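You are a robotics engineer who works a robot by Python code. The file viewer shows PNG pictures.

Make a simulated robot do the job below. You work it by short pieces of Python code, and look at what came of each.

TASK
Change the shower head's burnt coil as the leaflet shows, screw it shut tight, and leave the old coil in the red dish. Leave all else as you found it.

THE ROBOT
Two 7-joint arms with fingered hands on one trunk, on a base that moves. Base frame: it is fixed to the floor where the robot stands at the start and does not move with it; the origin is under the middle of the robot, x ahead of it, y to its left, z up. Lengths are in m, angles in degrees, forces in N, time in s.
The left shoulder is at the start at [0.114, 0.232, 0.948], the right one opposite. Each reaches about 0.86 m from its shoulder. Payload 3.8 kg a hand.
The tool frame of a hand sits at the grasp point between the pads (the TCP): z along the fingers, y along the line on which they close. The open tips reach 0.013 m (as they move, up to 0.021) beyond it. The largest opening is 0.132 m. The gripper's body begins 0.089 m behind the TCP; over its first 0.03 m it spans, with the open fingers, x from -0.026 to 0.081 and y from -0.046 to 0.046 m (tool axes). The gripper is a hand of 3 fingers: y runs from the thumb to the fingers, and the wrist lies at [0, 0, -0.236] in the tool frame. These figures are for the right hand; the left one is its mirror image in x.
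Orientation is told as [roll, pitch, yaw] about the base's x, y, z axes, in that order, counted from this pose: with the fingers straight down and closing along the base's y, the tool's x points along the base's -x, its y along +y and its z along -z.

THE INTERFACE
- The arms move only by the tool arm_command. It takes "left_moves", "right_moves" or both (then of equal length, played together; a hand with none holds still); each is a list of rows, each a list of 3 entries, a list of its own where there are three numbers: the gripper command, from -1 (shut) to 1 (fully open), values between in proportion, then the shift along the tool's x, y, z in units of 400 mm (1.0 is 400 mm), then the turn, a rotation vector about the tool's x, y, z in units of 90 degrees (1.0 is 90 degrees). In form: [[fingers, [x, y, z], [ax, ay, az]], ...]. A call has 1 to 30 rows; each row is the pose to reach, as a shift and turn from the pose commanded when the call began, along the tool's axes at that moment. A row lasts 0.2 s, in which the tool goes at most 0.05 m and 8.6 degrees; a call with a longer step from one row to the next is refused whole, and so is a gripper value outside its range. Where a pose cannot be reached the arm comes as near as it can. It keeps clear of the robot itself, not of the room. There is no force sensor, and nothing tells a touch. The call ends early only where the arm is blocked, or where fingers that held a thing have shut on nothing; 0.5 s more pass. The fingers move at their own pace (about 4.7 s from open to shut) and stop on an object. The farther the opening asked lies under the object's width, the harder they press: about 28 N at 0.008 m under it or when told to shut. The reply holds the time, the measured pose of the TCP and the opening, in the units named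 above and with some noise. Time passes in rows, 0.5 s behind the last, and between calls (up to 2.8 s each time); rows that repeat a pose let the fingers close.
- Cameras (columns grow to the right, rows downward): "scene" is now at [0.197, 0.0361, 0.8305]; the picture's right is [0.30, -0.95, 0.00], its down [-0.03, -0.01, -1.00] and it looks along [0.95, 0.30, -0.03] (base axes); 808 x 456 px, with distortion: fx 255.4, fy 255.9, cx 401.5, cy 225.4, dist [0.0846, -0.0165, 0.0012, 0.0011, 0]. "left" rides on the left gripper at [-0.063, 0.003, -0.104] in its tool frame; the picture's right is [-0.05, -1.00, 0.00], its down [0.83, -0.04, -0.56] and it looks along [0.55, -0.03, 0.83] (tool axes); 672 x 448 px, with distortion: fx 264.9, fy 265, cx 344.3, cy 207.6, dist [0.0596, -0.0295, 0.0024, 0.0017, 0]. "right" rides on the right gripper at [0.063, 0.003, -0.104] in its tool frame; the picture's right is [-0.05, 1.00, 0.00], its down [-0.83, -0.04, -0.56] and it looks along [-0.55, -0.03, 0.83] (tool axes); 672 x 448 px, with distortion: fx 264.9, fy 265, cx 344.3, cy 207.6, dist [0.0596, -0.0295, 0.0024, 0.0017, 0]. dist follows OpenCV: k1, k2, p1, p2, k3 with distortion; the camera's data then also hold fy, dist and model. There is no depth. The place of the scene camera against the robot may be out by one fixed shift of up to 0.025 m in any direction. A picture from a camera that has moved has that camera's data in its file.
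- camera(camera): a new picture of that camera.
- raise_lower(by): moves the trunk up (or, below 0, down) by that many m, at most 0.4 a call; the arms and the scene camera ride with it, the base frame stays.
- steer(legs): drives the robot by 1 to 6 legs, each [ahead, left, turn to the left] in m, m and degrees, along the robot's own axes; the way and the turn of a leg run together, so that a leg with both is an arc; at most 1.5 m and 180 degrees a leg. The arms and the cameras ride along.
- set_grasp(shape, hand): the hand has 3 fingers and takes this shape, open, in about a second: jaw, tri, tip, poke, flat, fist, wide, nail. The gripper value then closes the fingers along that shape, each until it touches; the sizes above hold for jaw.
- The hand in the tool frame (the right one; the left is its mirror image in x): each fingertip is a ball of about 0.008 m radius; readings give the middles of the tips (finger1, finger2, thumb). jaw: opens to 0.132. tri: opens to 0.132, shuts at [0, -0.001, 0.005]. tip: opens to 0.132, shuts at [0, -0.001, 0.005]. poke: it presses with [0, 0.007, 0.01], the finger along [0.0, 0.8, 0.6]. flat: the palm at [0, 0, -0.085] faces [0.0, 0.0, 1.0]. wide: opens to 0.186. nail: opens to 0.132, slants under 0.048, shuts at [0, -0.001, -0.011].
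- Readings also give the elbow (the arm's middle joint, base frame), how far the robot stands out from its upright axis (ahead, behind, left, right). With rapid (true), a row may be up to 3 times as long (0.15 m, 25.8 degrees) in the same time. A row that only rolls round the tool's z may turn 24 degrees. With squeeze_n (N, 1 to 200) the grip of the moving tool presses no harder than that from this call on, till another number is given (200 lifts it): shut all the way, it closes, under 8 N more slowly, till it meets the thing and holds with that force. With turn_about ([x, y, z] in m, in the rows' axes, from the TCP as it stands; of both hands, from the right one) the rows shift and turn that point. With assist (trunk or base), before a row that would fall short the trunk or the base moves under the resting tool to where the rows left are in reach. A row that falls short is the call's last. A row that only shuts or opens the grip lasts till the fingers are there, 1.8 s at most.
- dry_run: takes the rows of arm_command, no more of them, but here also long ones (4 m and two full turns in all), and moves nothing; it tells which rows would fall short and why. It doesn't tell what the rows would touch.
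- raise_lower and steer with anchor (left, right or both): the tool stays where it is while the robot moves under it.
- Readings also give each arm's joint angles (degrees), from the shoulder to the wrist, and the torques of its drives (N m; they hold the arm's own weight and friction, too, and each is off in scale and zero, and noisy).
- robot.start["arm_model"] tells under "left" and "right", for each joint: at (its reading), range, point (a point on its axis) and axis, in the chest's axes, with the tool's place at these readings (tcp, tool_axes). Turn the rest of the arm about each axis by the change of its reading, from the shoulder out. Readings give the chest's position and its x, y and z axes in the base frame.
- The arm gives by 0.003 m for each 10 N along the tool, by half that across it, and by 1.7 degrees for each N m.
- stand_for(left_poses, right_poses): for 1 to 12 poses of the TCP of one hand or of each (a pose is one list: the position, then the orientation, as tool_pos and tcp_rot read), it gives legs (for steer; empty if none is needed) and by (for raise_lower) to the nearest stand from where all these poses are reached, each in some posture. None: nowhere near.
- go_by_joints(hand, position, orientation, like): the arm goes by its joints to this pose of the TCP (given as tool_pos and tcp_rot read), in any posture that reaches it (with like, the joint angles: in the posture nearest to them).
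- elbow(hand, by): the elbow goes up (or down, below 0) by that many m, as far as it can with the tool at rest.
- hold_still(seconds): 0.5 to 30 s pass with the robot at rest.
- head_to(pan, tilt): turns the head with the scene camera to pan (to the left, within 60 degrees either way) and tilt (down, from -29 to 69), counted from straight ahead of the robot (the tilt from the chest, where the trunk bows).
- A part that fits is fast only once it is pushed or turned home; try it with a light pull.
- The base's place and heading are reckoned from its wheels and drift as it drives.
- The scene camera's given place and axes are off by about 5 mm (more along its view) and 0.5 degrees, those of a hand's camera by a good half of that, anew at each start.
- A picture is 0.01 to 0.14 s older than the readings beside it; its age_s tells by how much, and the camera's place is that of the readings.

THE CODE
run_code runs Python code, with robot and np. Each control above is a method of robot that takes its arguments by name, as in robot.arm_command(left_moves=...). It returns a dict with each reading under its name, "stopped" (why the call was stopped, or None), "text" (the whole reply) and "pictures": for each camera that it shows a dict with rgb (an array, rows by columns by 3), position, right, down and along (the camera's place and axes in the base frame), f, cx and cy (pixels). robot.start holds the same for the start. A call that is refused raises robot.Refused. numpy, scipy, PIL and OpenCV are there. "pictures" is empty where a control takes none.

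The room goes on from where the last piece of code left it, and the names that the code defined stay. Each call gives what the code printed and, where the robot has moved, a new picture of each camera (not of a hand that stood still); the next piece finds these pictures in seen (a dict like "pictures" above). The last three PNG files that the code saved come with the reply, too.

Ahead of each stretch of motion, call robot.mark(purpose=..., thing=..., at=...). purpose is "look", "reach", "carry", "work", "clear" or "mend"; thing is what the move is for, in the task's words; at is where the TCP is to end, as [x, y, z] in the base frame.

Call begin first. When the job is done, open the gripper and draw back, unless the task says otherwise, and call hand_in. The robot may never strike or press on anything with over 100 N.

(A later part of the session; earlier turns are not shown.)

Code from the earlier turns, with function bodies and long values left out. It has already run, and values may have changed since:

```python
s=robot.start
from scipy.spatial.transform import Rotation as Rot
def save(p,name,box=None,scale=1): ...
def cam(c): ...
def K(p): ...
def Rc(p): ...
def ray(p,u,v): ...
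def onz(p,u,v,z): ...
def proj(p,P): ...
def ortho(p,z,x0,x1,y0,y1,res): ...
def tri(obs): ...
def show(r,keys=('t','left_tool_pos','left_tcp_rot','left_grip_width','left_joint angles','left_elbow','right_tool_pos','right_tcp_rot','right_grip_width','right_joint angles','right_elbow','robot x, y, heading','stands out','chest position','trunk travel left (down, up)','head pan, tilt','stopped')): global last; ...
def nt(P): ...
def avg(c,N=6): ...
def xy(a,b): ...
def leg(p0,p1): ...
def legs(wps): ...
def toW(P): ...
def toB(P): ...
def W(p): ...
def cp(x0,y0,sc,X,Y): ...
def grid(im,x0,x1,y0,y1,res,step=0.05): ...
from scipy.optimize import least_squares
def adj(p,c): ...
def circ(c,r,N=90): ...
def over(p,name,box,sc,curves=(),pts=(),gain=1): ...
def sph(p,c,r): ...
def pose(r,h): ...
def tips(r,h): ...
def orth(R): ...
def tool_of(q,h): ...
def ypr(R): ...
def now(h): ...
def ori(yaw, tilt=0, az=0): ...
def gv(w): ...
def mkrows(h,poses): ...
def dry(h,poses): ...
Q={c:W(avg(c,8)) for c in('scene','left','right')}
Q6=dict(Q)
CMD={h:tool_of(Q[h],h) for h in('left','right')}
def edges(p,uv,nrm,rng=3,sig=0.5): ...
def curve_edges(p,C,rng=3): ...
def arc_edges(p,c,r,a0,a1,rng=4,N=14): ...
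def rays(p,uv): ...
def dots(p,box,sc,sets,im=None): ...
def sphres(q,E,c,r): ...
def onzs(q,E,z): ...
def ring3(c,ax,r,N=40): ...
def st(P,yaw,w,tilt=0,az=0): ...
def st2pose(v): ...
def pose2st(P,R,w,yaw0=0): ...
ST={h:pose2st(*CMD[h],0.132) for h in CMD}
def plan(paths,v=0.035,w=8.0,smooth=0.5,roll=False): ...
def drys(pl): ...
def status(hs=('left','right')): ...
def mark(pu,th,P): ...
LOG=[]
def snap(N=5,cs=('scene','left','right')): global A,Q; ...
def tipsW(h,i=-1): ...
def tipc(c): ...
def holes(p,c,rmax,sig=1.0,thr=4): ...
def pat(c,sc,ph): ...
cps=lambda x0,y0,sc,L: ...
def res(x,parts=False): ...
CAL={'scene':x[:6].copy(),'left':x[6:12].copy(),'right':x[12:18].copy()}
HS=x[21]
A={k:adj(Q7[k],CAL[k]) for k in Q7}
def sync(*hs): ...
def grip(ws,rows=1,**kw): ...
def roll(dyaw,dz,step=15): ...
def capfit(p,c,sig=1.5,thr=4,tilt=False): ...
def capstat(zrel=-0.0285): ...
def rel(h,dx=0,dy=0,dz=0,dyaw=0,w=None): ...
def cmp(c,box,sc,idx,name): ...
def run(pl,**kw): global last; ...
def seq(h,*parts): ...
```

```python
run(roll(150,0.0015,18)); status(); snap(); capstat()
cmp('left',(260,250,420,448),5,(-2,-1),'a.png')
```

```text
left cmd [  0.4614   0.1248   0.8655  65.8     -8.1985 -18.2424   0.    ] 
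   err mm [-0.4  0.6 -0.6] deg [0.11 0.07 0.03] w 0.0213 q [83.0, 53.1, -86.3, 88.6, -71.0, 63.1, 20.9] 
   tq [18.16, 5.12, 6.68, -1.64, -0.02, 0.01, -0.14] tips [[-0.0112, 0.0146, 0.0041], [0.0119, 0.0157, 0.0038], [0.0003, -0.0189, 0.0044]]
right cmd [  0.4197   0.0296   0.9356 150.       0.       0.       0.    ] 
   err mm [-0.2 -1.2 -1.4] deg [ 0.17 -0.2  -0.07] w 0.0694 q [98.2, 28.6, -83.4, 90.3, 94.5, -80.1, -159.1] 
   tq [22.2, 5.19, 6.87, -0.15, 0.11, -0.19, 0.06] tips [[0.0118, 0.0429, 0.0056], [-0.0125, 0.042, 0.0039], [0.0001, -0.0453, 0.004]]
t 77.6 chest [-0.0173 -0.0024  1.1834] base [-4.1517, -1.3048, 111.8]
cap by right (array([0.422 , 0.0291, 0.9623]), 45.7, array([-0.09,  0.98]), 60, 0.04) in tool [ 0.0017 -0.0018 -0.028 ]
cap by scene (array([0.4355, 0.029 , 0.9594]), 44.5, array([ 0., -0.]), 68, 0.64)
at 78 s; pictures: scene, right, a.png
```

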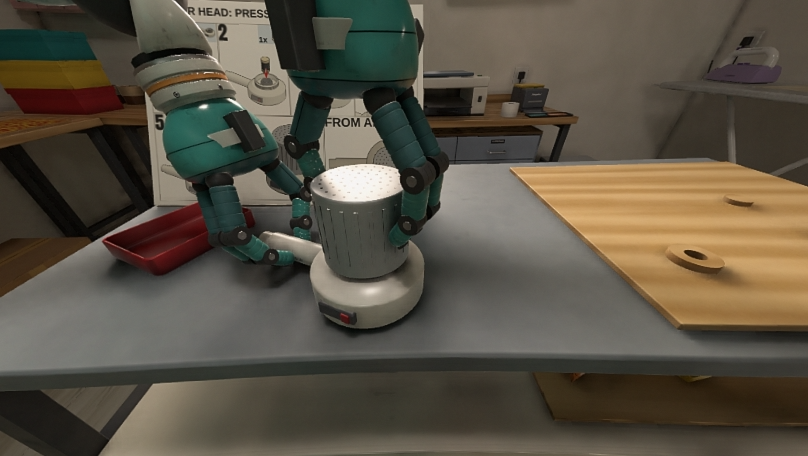

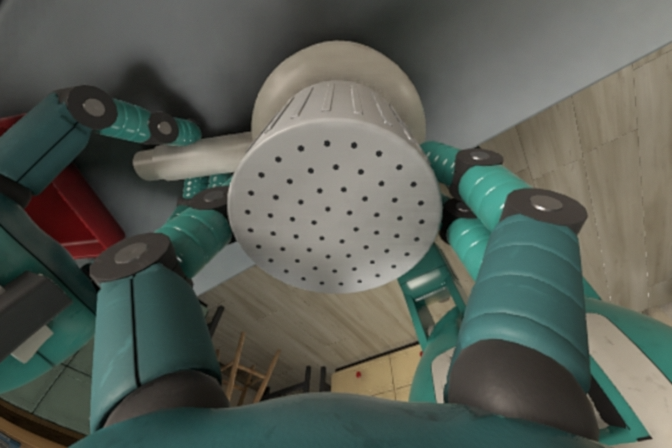

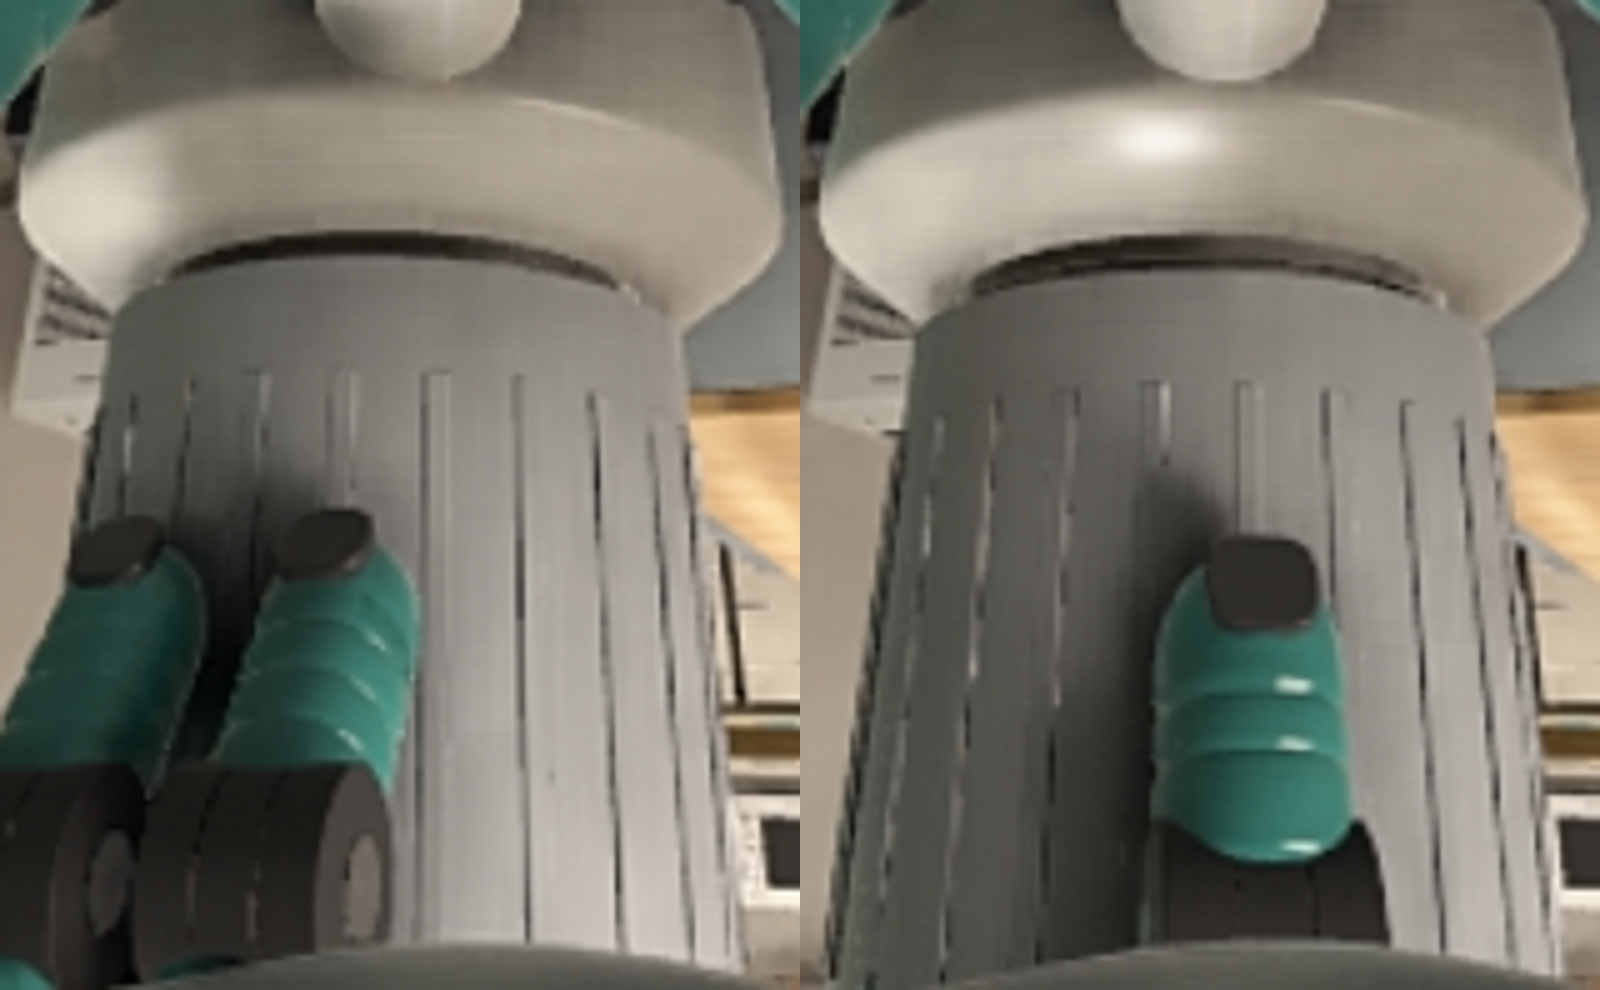

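```python
run(seq('right',lambda:rel('right',dz=-0.001,w=0.098),lambda:rel('right'),lambda:roll(-290,0,22),lambda:[rel('right',w=0)]*2))
status(('right',)); snap(); capstat()
run(roll(140,0.0035,18)); status(); snap(); capstat()
cmp('left',(260,250,420,448),5,(-2,-1),'a.png')
```

```text
right cmd [   0.4197    0.0296    0.9346 -140.        0.        0.        0.    ] 
   err mm [ 0.8 -0.1  0. ] deg [ 0.24 -0.16  0.04] w 0.0694 q [107.7, 28.7, -96.1, 90.5, 104.3, -69.4, 129.2] 
   tq [20.0, 5.14, 5.13, -1.16, 0.08, 0.14, 0.06] tips [[0.0118, 0.0429, 0.0056], [-0.0125, 0.042, 0.0039], [0.0002, -0.0436, 0.0041]]
t 83.5 chest [-0.0193 -0.0013  1.1848] base [-4.1518, -1.3048, 111.8]
cap by right (array([0.42  , 0.0306, 0.9613]), 45.5, array([-0.18, -0.13]), 60, 0.03) in tool [ 0.0003 -0.0013 -0.0267]
cap by scene (array([0.419 , 0.03  , 0.9613]), 45.1, array([ 0., -0.]), 56, 0.15)
left cmd [  0.4614   0.1248   0.8655  65.8     -8.1985 -18.2424   0.    ] 
   err mm [-0.4  0.3 -0.5] deg [ 0.05  0.09 -0.  ] w 0.0215 q [83.0, 53.1, -86.3, 88.6, -71.0, 63.1, 20.8] 
   tq [18.33, 5.79, 6.95, -1.88, 0.01, 0.0, -0.15] tips [[-0.0112, 0.0146, 0.0041], [0.0119, 0.0157, 0.0038], [-0.0001, -0.0189, 0.0032]]
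right cmd [0.4197 0.0296 0.9381 0.     0.     0.     0.    ] 
   err mm [ 1.2 -0.2 -1.8] deg [ 0.23 -0.14 -0.01] w 0.0694 q [101.6, 29.2, -87.5, 90.7, 97.7, -76.5, -9.4] 
   tq [21.43, 6.07, 6.5, -0.04, 0.05, -0.21, 0.02] tips [[0.0118, 0.0429, 0.0056], [-0.0125, 0.042, 0.0039], [0.0002, -0.0436, 0.0041]]
t 85.8 chest [-0.019  -0.0011  1.1846] base [-4.1518, -1.3048, 111.8]
cap by right (array([0.4205, 0.0279, 0.9627]), 5.4, array([ 0.42, -0.1 ]), 60, 0.04) in tool [ 0.0004 -0.0014 -0.0265]
cap by scene (array([0.4212, 0.0305, 0.9629]), 4.9, array([ 0., -0.]), 61, 0.15)
at 86 s; pictures: scene, right, a.png
```

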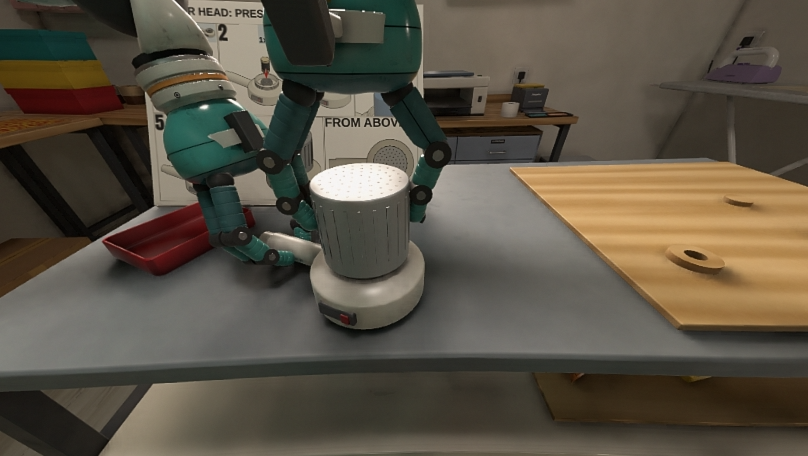

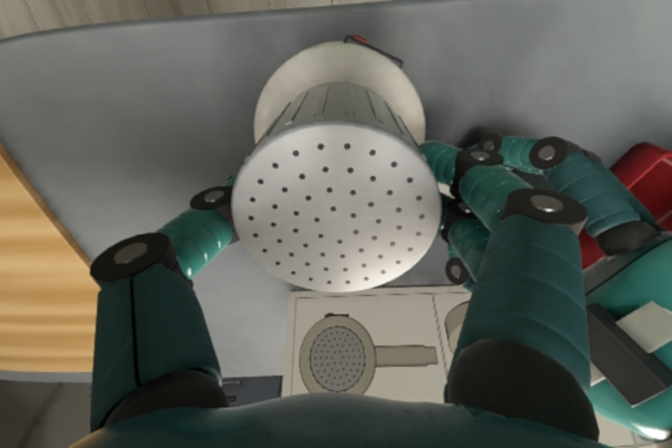

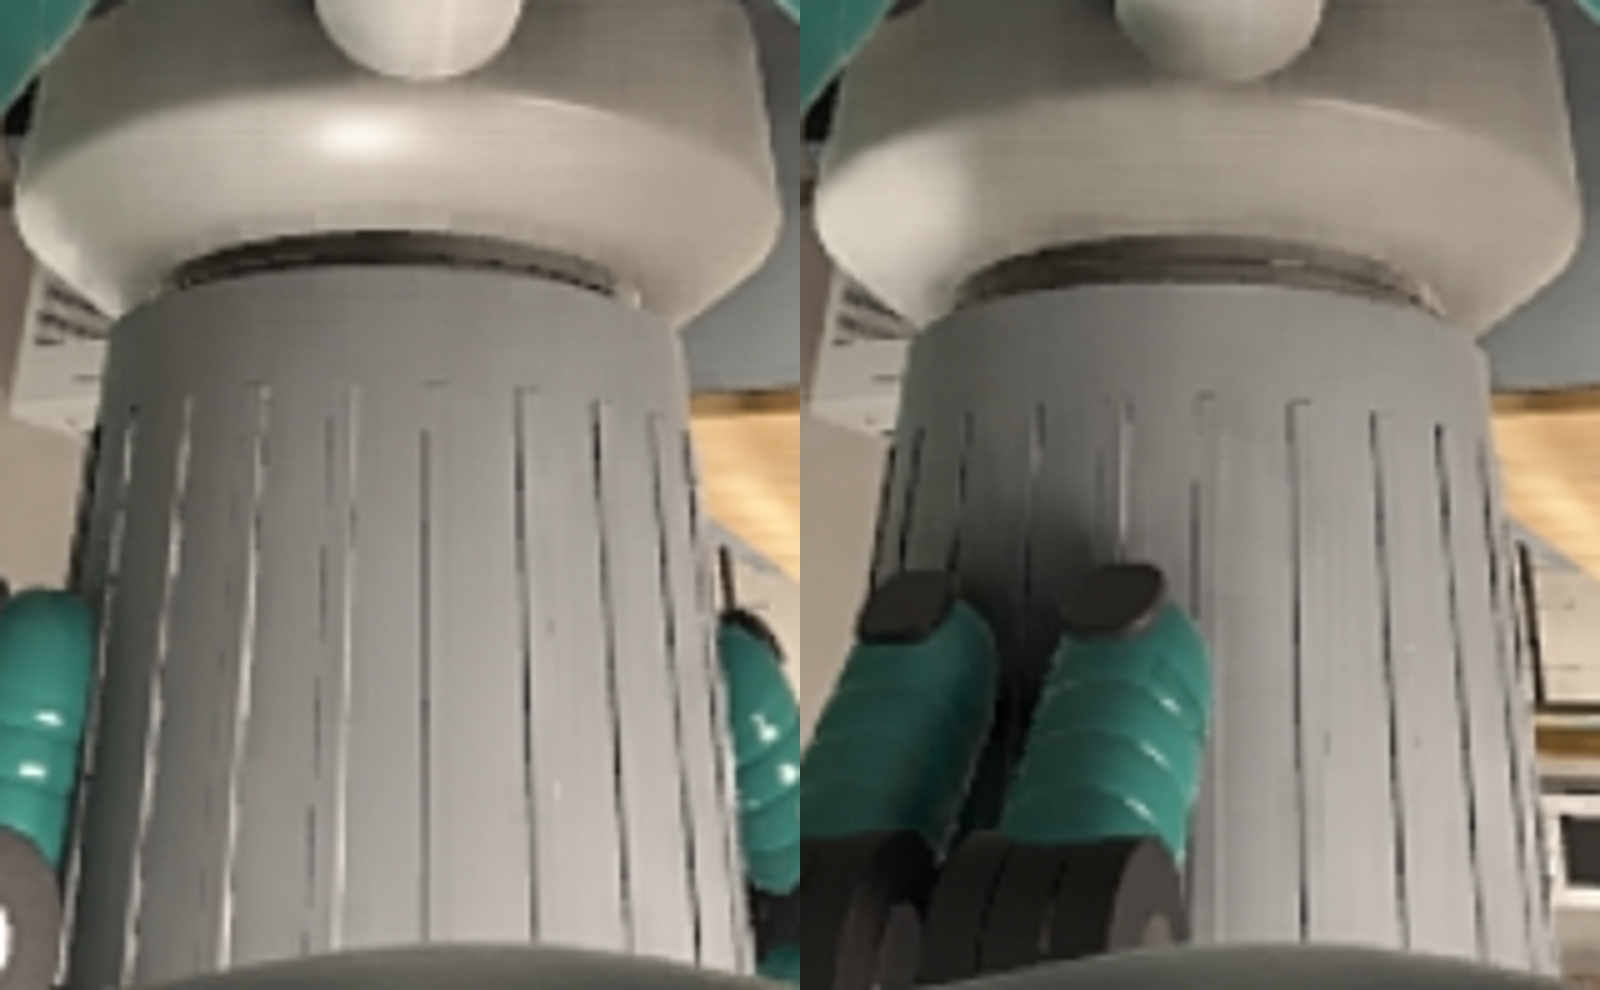

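```python
run(roll(150,0.002,18)); status(); snap(); capstat()
cmp('left',(260,250,420,448),5,(-2,-1),'a.png')
```

```text
left cmd [  0.4614   0.1248   0.8655  65.8     -8.1985 -18.2424   0.    ] 
   err mm [ 0.4  0.9 -0.6] deg [ 0.16 -0.01 -0.01] w 0.0215 q [83.0, 53.1, -86.3, 88.6, -71.1, 63.1, 20.8] 
   tq [19.06, 5.49, 7.54, -1.17, 0.33, -0.17, -0.09] tips [[-0.0112, 0.0146, 0.0041], [0.0119, 0.0157, 0.0038], [-0.0001, -0.0189, 0.0032]]
right cmd [  0.4197   0.0296   0.9401 150.       0.       0.       0.    ] 
   err mm [ 0.9 -1.7 -0.1] deg [ 0.4  -0.08 -0.05] w 0.0692 q [98.2, 28.8, -82.5, 90.6, 94.4, -81.0, -159.2] 
   tq [19.42, 4.68, 5.79, -0.02, 0.02, -0.11, 0.03] tips [[0.0118, 0.0429, 0.0056], [-0.0125, 0.042, 0.0039], [-0.0009, -0.0447, 0.0041]]
t 88.1 chest [-0.0188 -0.0012  1.1844] base [-4.1518, -1.3048, 111.8]
cap by right (array([0.4216, 0.0289, 0.9667]), 35.6, array([-0.34,  0.28]), 60, 0.04) in tool [ 0.0004 -0.0014 -0.0267]
cap by scene (array([0.425 , 0.0268, 0.9677]), 35.0, array([ 0., -0.]), 61, 0.54)
at 88 s; pictures: scene, right, a.png
```

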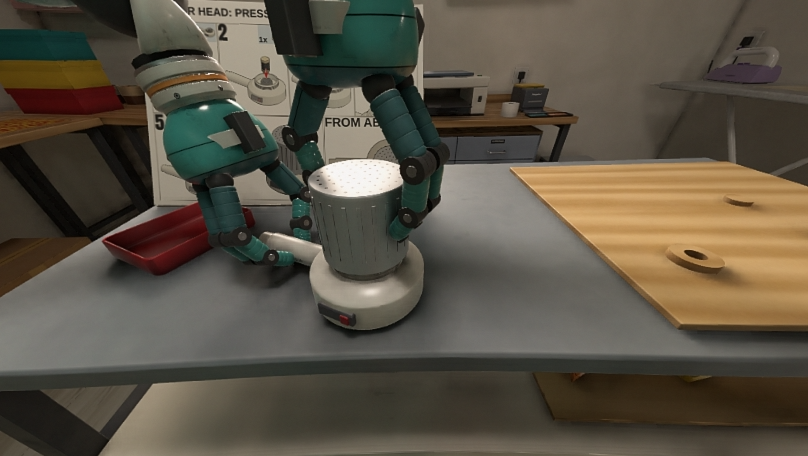

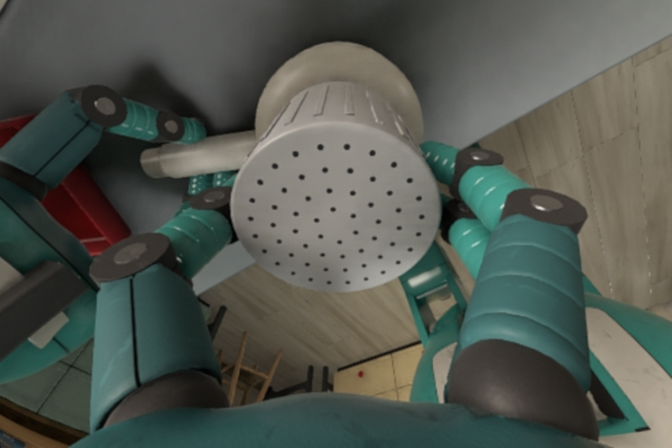

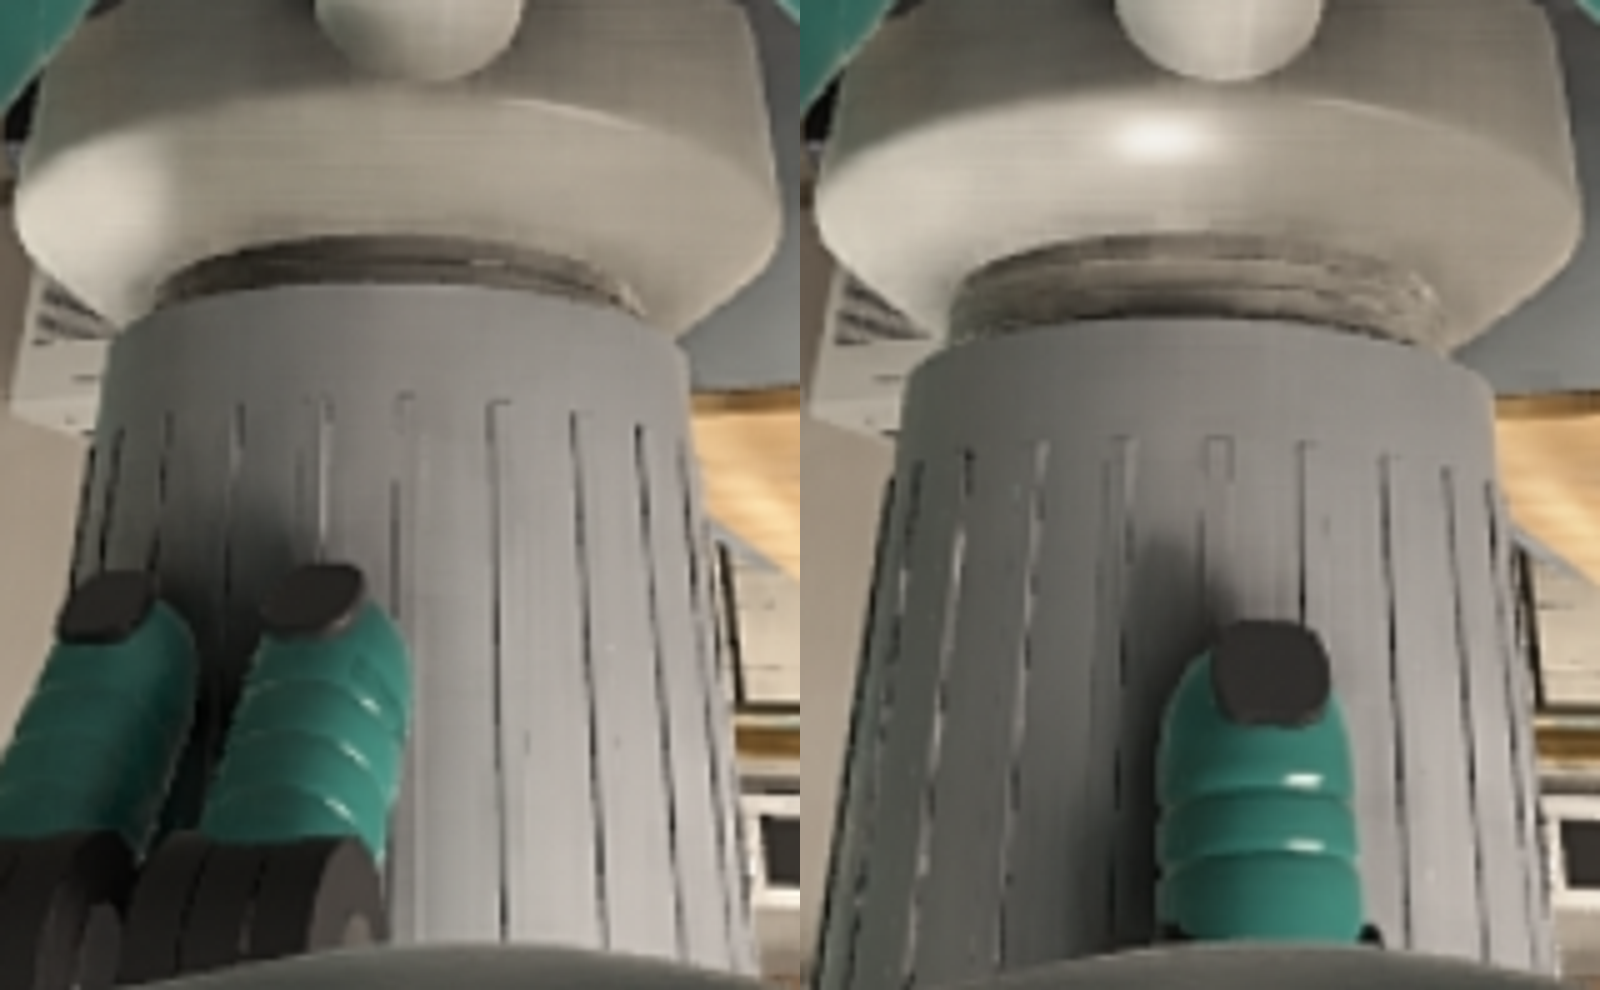

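```python
CAPFREE=(ST['right'].copy(),len(LOG)-1)
mark('carry','shower head cap',[0.56,-0.16,0.885])
run(plan({'right':[rel('right',dz=0.08,dy=0.0005)]},v=0.014,smooth=0.6)); status(); snap(); capstat()
save(Q['scene'],'a.png',(270,130,460,340),5); save(Q['left'],'b.png',(250,250,430,448),5)
```

```text
left cmd [  0.4614   0.1248   0.8655  65.8     -8.1985 -18.2424   0.    ] 
   err mm [ 0.5  0.8 -0.2] deg [ 0.14  0.01 -0.  ] w 0.0215 q [83.1, 53.2, -86.3, 88.7, -71.1, 63.1, 20.9] 
   tq [18.87, 5.14, 7.52, -1.58, 0.32, -0.2, -0.13] tips [[-0.0112, 0.0146, 0.0041], [0.0119, 0.0157, 0.0038], [-0.0001, -0.0189, 0.0032]]
right cmd [  0.4197   0.0301   1.0201 150.       0.       0.       0.    ] 
   err mm [ 0.3 -0.6  2.2] deg [ 0.14 -0.12 -0.06] w 0.0692 q [105.0, 31.3, -77.7, 90.0, 101.4, -87.4, -159.9] 
   tq [20.03, 5.63, 5.53, -1.12, -0.06, -0.11, 0.02] tips [[0.0118, 0.0429, 0.0056], [-0.0125, 0.042, 0.0039], [-0.0009, -0.0447, 0.0041]]
t 90.1 chest [-0.0187 -0.0012  1.1843] base [-4.1518, -1.3048, 111.8]
cap by right (array([0.4211, 0.0306, 1.049 ]), 35.3, array([-0.34,  0.33]), 60, 0.04) in tool [ 0.0004 -0.0014 -0.0267]
OpenCV(4.12.0) /io/opencv/modules/calib3d/src/undistort.dispatch.cpp:347: error: (-215:Assertion failed) CV_IS_MAT(_src) && CV_IS_MAT(_dst) && (_src->rows == 1 || _src->cols == 1) && (_dst->rows == 1 || _dst->cols == 1) && _src->cols + _src->rows - 1 == _dst->rows + _dst->cols - 1 && (CV_MAT_TYPE(_src->type) == CV_32FC2 || CV_MAT_TYPE(_src->type) == CV_64FC2) && (CV_MAT_TYPE(_dst->type) == CV_32FC2 || CV_MAT_TYPE(_dst->type) == CV_64FC2) in function 'cvUndistortPointsInternal'
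at 90 s; pictures: scene, right, a.png, b.png
```

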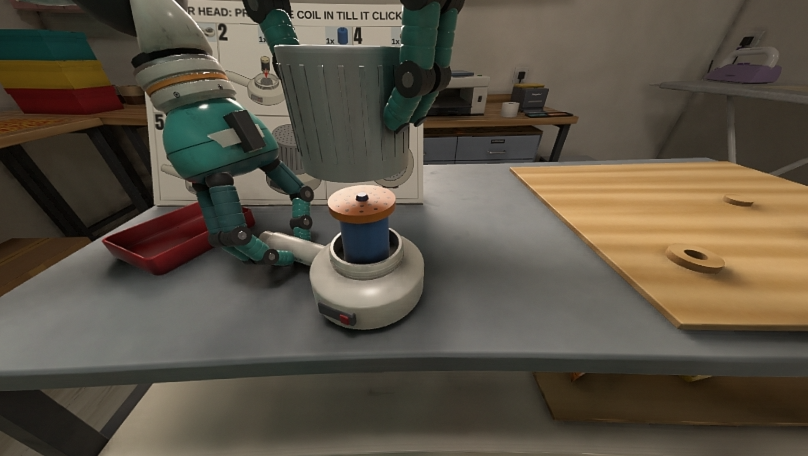

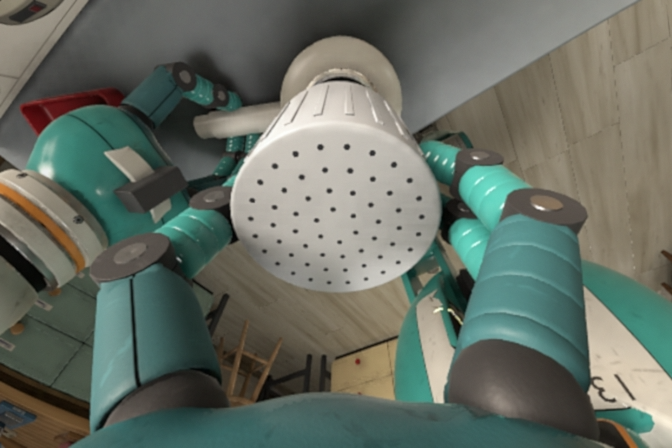

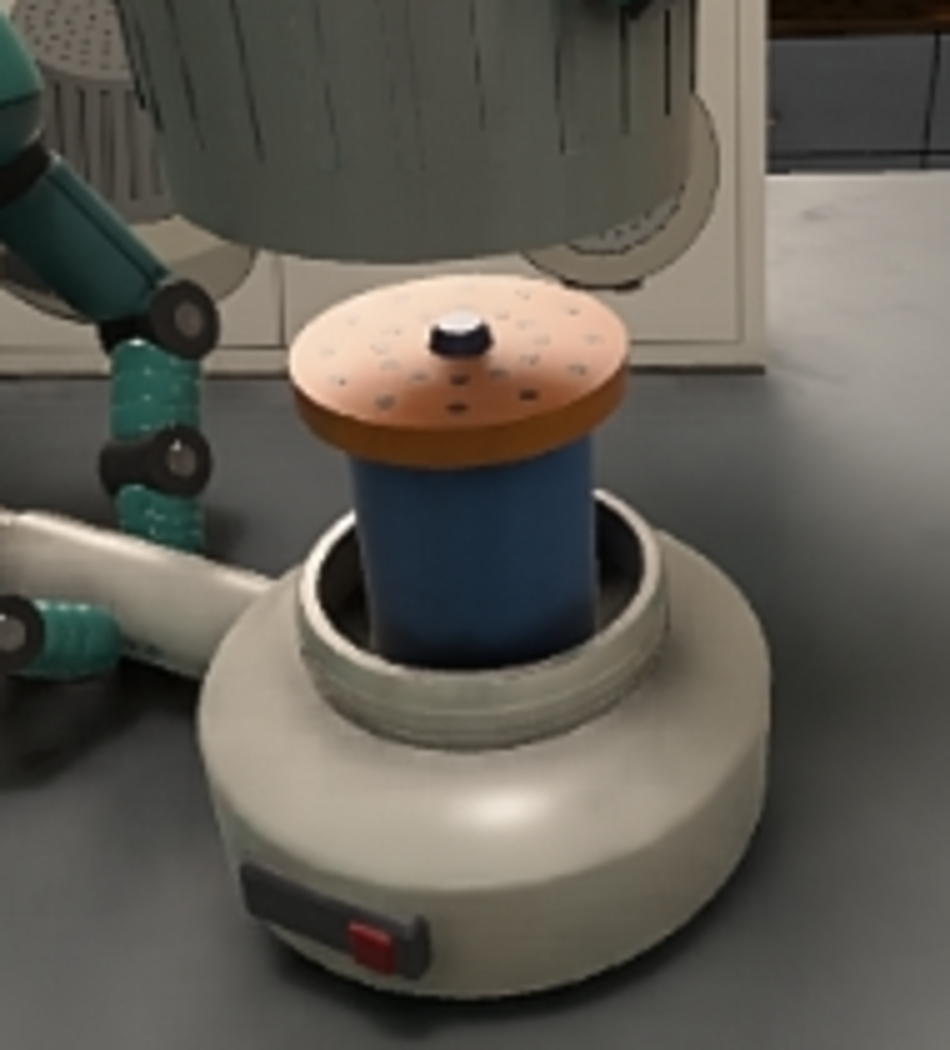

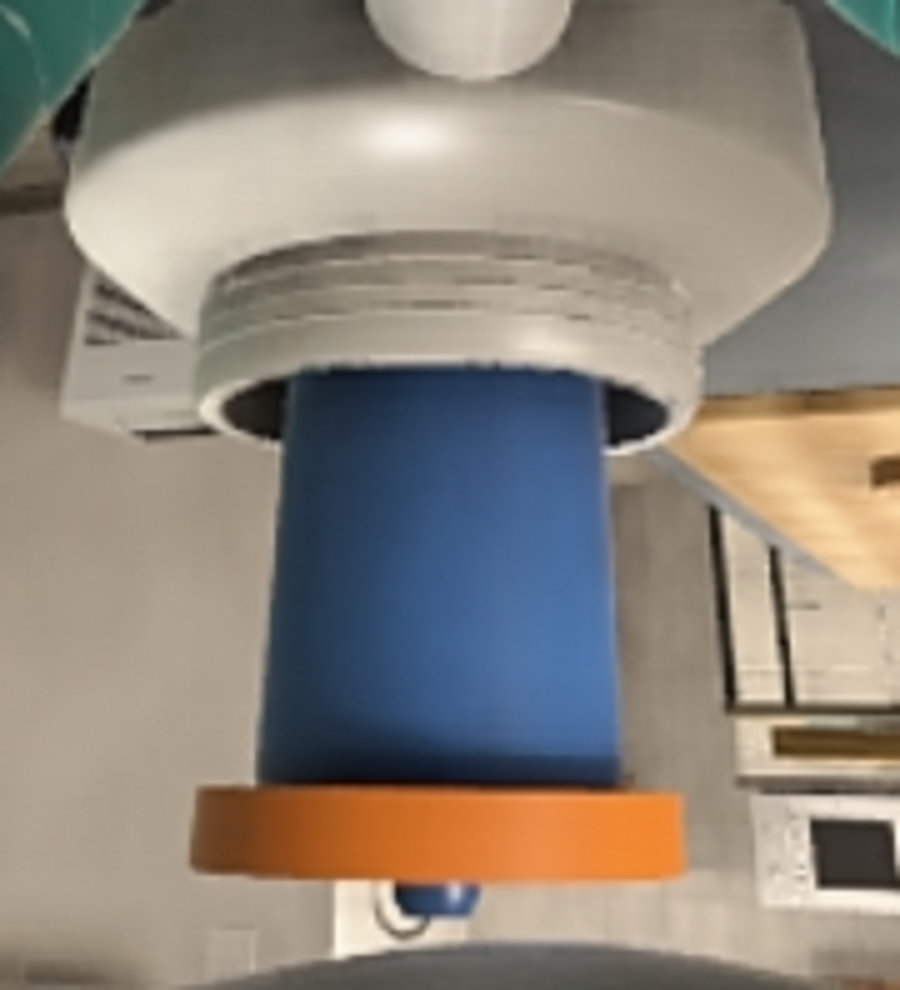

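```python
IOPEN=len(LOG)-1
print('peg',tri([(A['scene'],*cp(270,130,5,460,321)),(A['left'],*cp(250,250,5,436,914))]))
def fitcirc(obs,x0,fixr=None):
    def f(x):
        o=[]
        for p,E in obs:
            C=proj(p,circ(x[:3],fixr or x[3],720)); d=np.gradient(C,axis=0); d/=np.linalg.norm(d,axis=1)[:,None]
            i=np.linalg.norm(E[:,None]-C[None],axis=2).argmin(1); v=E-C[i]; o+=list(v[:,0]*d[i,1]-v[:,1]*d[i,0])
        return np.r_[o,(x-x0)/0.02]
    so=least_squares(f,np.array(x0),x_scale=0.001,loss='soft_l1',f_scale=0.5,diff_step=None); return so.x,round(float(np.sqrt(np.mean(so.fun**2))),2)
dt=fitcirc([(A['scene'],cps(270,130,5,[(290,360),(330,305),(470,274),(590,297),(630,345),(590,398),(460,428),(340,413)])),(A['left'],cps(250,250,5,[(190,868),(300,878),(440,881),(600,882),(686,873)]))],np.array([0.42,0.03,0.94,0.028]));print('disc top',dt)
nk=fitcirc([(A['scene'],cps(270,130,5,[(317,585),(340,635),(400,665),(470,671),(560,654),(625,605),(642,560),(625,520)])),(A['left'],cps(250,250,5,[(222,408),(260,382),(350,368),(450,364),(560,372),(640,392),(668,415),(640,440),(260,437)]))],np.array([0.42,0.03,0.9,0.028]));print('neck inner',nk)
cb=fitcirc([(A['scene'],cps(270,130,5,[(175,200),(240,240),(320,257),(400,263),(500,257),(600,236),(680,195)]))],np.array([0.4205,0.0305,0.979,0.04]),0.04);print('cap bottom',cb)
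c=np.r_[dt[0][:2],0]
cv=[circ(dt[0][:3],dt[0][3]),circ(dt[0][:3]-[0,0,0.008],dt[0][3]),circ(c+[0,0,0.9],0.021),circ(nk[0][:3],nk[0][3]),circ([0.4205,0.0305,0.979],0.04)]
over(A['scene'],'a.png',(270,130,460,340),5,cv); over(A['left'],'b.png',(250,250,430,448),5,cv);
print('table edge',[onz(A['scene'],*q,0.841) for q in [(400,355),(200,363)]],[onz(adj(Q6['left'],CAL['left']),*cp(200,0,3.5,*q),0.841) for q in[(120,340),(900,370)]])
print('tbl corner',tri([(adj(Q6['left'],CAL['left']),*cp(200,0,3.5,120,342)),(adj(Q6['right'],CAL['right']),639,43)]))
save(Q['scene'],'c.png',(640,290,740,345),10)
```

```text
peg (array([0.4214, 0.0308, 0.9491]), [array([ 0. , -0.1]), array([-0.1, -0.1])])
code35:7: RuntimeWarning: invalid value encountered in divide
  C=proj(p,circ(x[:3],fixr or x[3],720)); d=np.gradient(C,axis=0); d/=np.linalg.norm(d,axis=1)[:,None]
disc top (array([0.4208, 0.0306, 0.9453, 0.0284]), 0.39)
neck inner (array([0.4206, 0.031 , 0.8996, 0.03  ]), 0.46)
cap bottom (array([0.422 , 0.0305, 0.9762, 0.04  ]), 0.18)
table edge [array([0.3471, 0.0002, 0.841 ]), array([0.3466, 0.1554, 0.841 ])] [array([0.3483, 0.3861, 0.841 ]), array([ 0.3529, -0.0056,  0.841 ])]
tbl corner (array([0.3459, 0.388 , 0.8376]), [array([-0.2,  0.4]), array([-0.5,  0.4])])
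at 90 s; pictures: a.png, b.png, c.png
```

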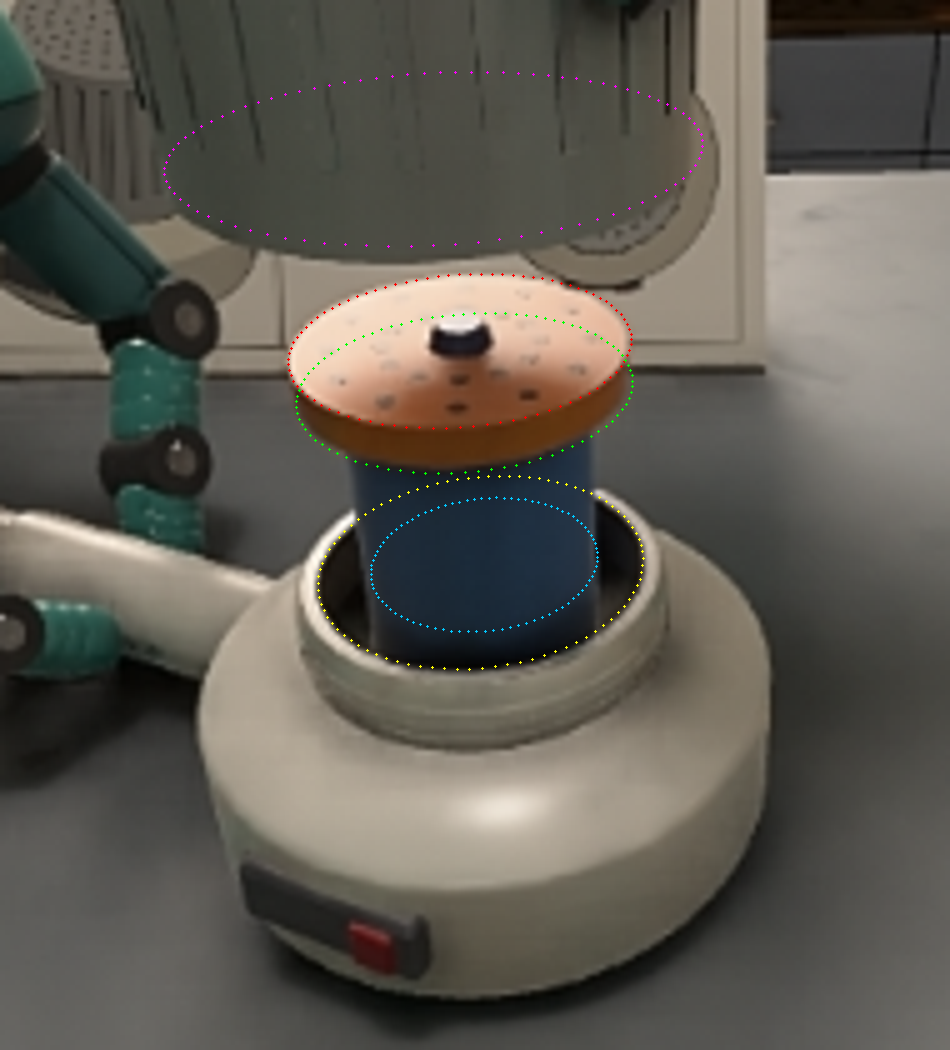

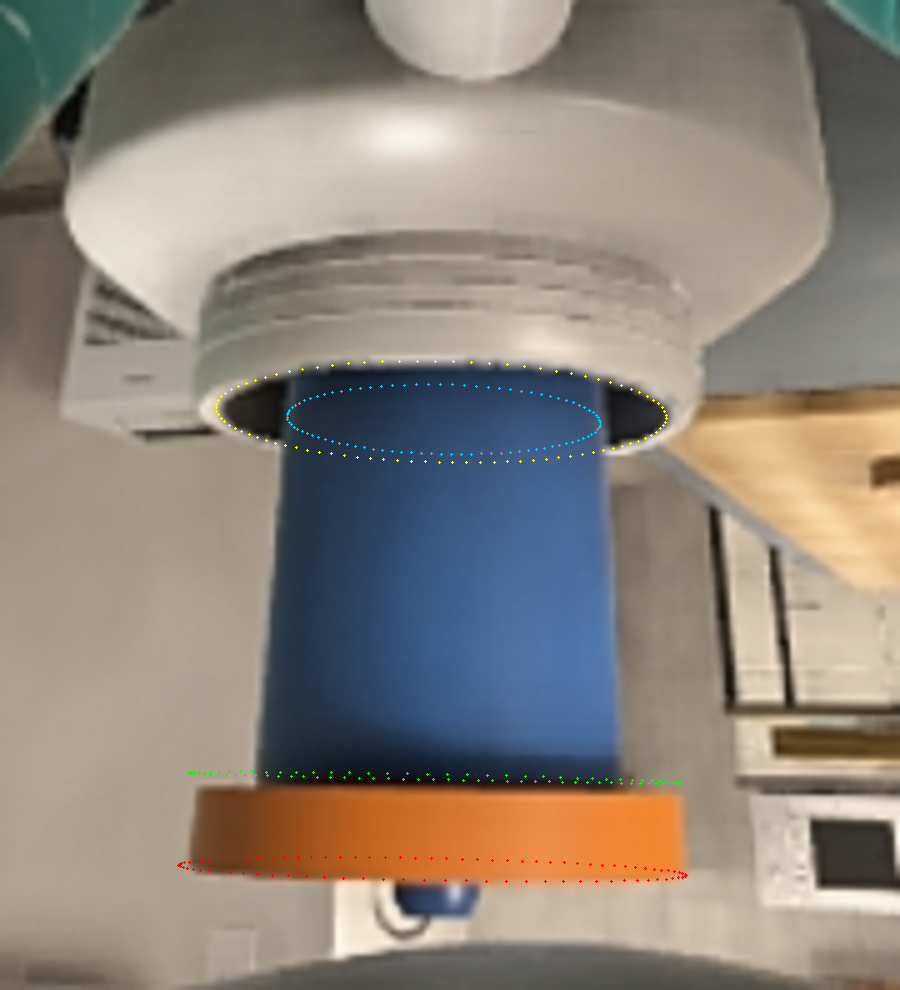

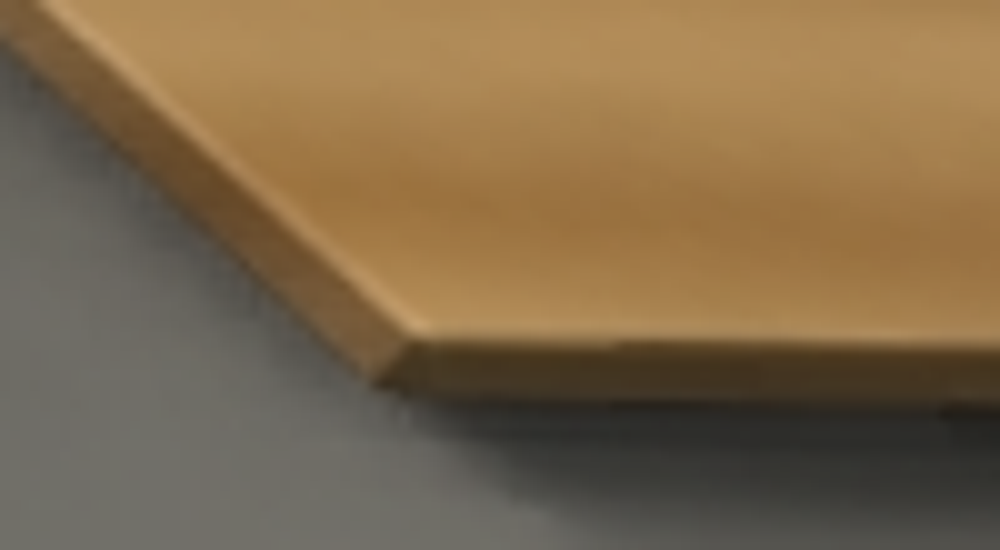

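```python
CAPXY=np.array([0.55,-0.155])
pl=plan({'right':[st([0.46,-0.06,1.02],125,0),st([*CAPXY,0.93],95,0),st([*CAPXY,0.897],95,0)]},v=0.03)
pl['right']=np.vstack([pl['right'],st([*CAPXY,0.889],95,0),st([*CAPXY,0.8842],95,0)])
print(drys(pl).split('\n')[0])
mark('carry','shower head cap',[*CAPXY,0.8842])
run(pl); status(('right',)); snap()
P,R=tool_of(Q['right'],'right'); a=capfit(A['right'],P+R@[0,-0.0015,-0.0267],tilt=True); print(a,R.T@(a[0]-P))
over(A['scene'],'a.png',(440,120,600,260),6,[circ(a[0],0.039),circ([*a[0][:2],0.8395],0.04)]);
```

```text
every row is in reach
right cmd [ 0.55   -0.155   0.8842 95.      0.      0.      0.    ] 
   err mm [-1.3  0.2 -0.8] deg [ 0.1  -0.18 -0.29] w 0.0692 q [88.9, 42.3, -85.5, 71.3, 94.6, -76.5, -138.6] 
   tq [22.13, 5.81, 4.97, 0.26, -0.17, 0.07, 0.06] tips [[0.0118, 0.0429, 0.0056], [-0.0125, 0.042, 0.0039], [-0.0009, -0.0447, 0.0041]]
t 93.2 chest [-0.0171 -0.0017  1.1825] base [-4.1518, -1.3048, 111.8]
(array([ 0.5502, -0.1549,  0.9101]), 40.3, array([-0.28,  0.56]), 60, 0.04) [ 0.0004 -0.0015 -0.0267]
at 93 s; pictures: scene, right, a.png
```

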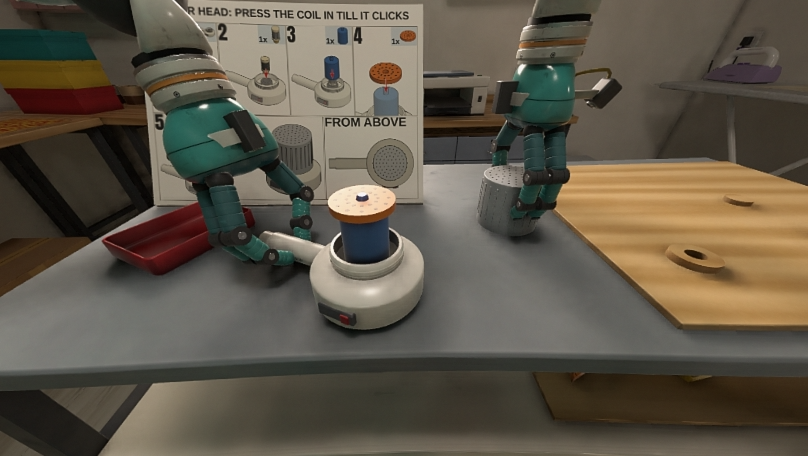

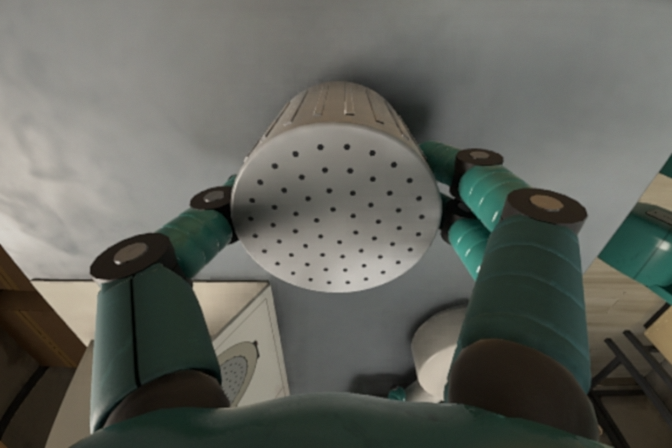

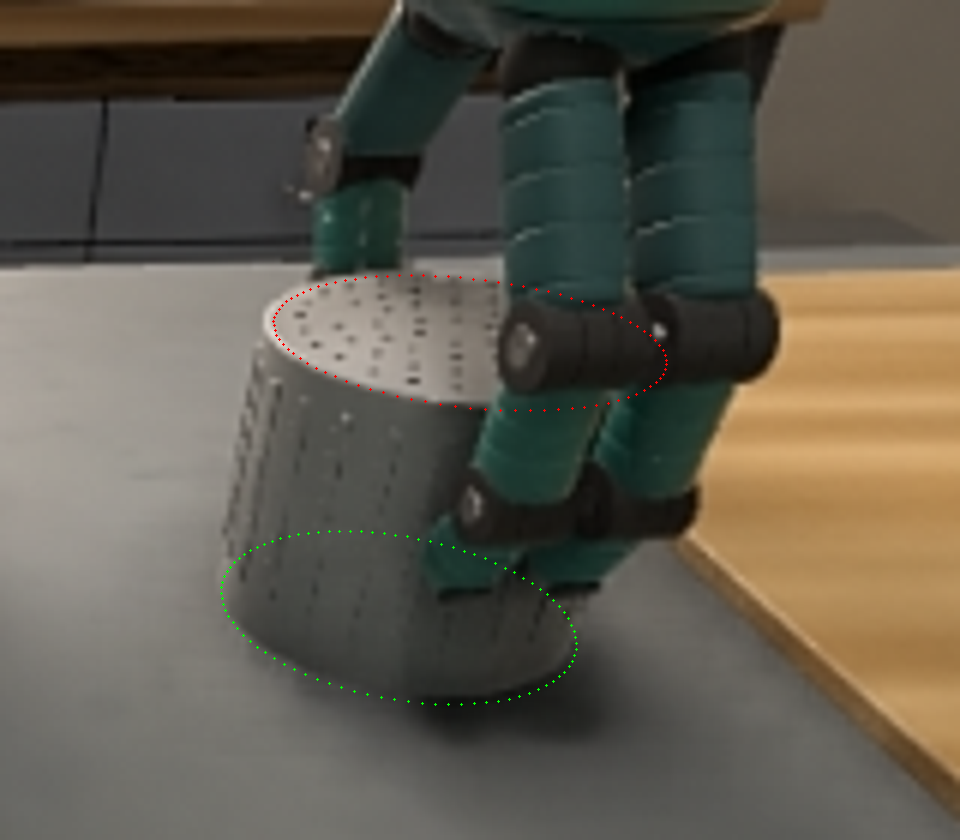

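```python
run({'right':np.array([rel('right',dz=-0.0012),rel('right',dz=-0.0012,w=0.1)])}); status(('right',)); snap()
CAPDOWN=ST['right'].copy()
P,R=tool_of(Q['right'],'right'); a=capfit(A['right'],P+R@[0,-0.0015,-0.0267],tilt=True); print(a,R.T@(a[0]-P)); CAPPOS=a[0]
AX=np.array([0.4208,0.0306])
mark('reach','orange disc',[*AX,0.9463])
run(plan({'right':[rel('right',dz=0.065),st([0.49,-0.07,0.995],45,0.09),st([*AX,0.99],0,0.082),st([*AX,0.972],0,0.082)]},v=0.03)); status(('right',)); snap()
cv=[circ(dt[0][:3],0.028),circ(dt[0][:3]-[0,0,0.007],0.028),circ(nk[0][:3],nk[0][3]),circ([*AX,0.949],0.004)]
over(A['scene'],'a.png',(260,100,470,340),4,cv+tipc('scene')); over(A['right'],'b.png',(180,20,520,260),4,cv+tipc('right'));
```

```text
right cmd [ 0.55  -0.155  0.883 95.     0.     0.     0.1  ] 
   err mm [-0.2 -0.6  0.1] deg [ 0.18 -0.13 -0.21] w 0.0973 q [88.7, 42.4, -85.5, 71.3, 94.5, -76.4, -138.6] 
   tq [21.81, 5.46, 4.72, 0.06, -0.08, -0.04, 0.04] tips [[0.0117, 0.0586, 0.0052], [-0.012, 0.0579, 0.0045], [0.0003, -0.0583, 0.0039]]
t 94.9 chest [-0.0172 -0.0016  1.1825] base [-4.1518, -1.3048, 111.8]
(array([ 0.5514, -0.1558,  0.9096]), 40.4, array([0.22, 0.47]), 60, 0.04) [ 0.0004 -0.0015 -0.0266]
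right cmd [0.4208 0.0306 0.972  0.     0.     0.     0.082 ] 
   err mm [ 0.6  1.5 -1.7] deg [ 0.36  0.09 -0.31] w 0.0821 q [106.2, 30.1, -87.8, 90.5, 102.3, -77.8, -10.4] 
   tq [19.09, 5.85, 5.28, -0.66, -0.08, 0.11, 0.06] tips [[0.0126, 0.0492, 0.0042], [-0.0122, 0.0489, 0.0049], [-0.0001, -0.0515, 0.0039]]
t 98.8 chest [-0.0189 -0.0018  1.1845] base [-4.1518, -1.3048, 111.8]
at 99 s; pictures: scene, right, a.png, b.png
```

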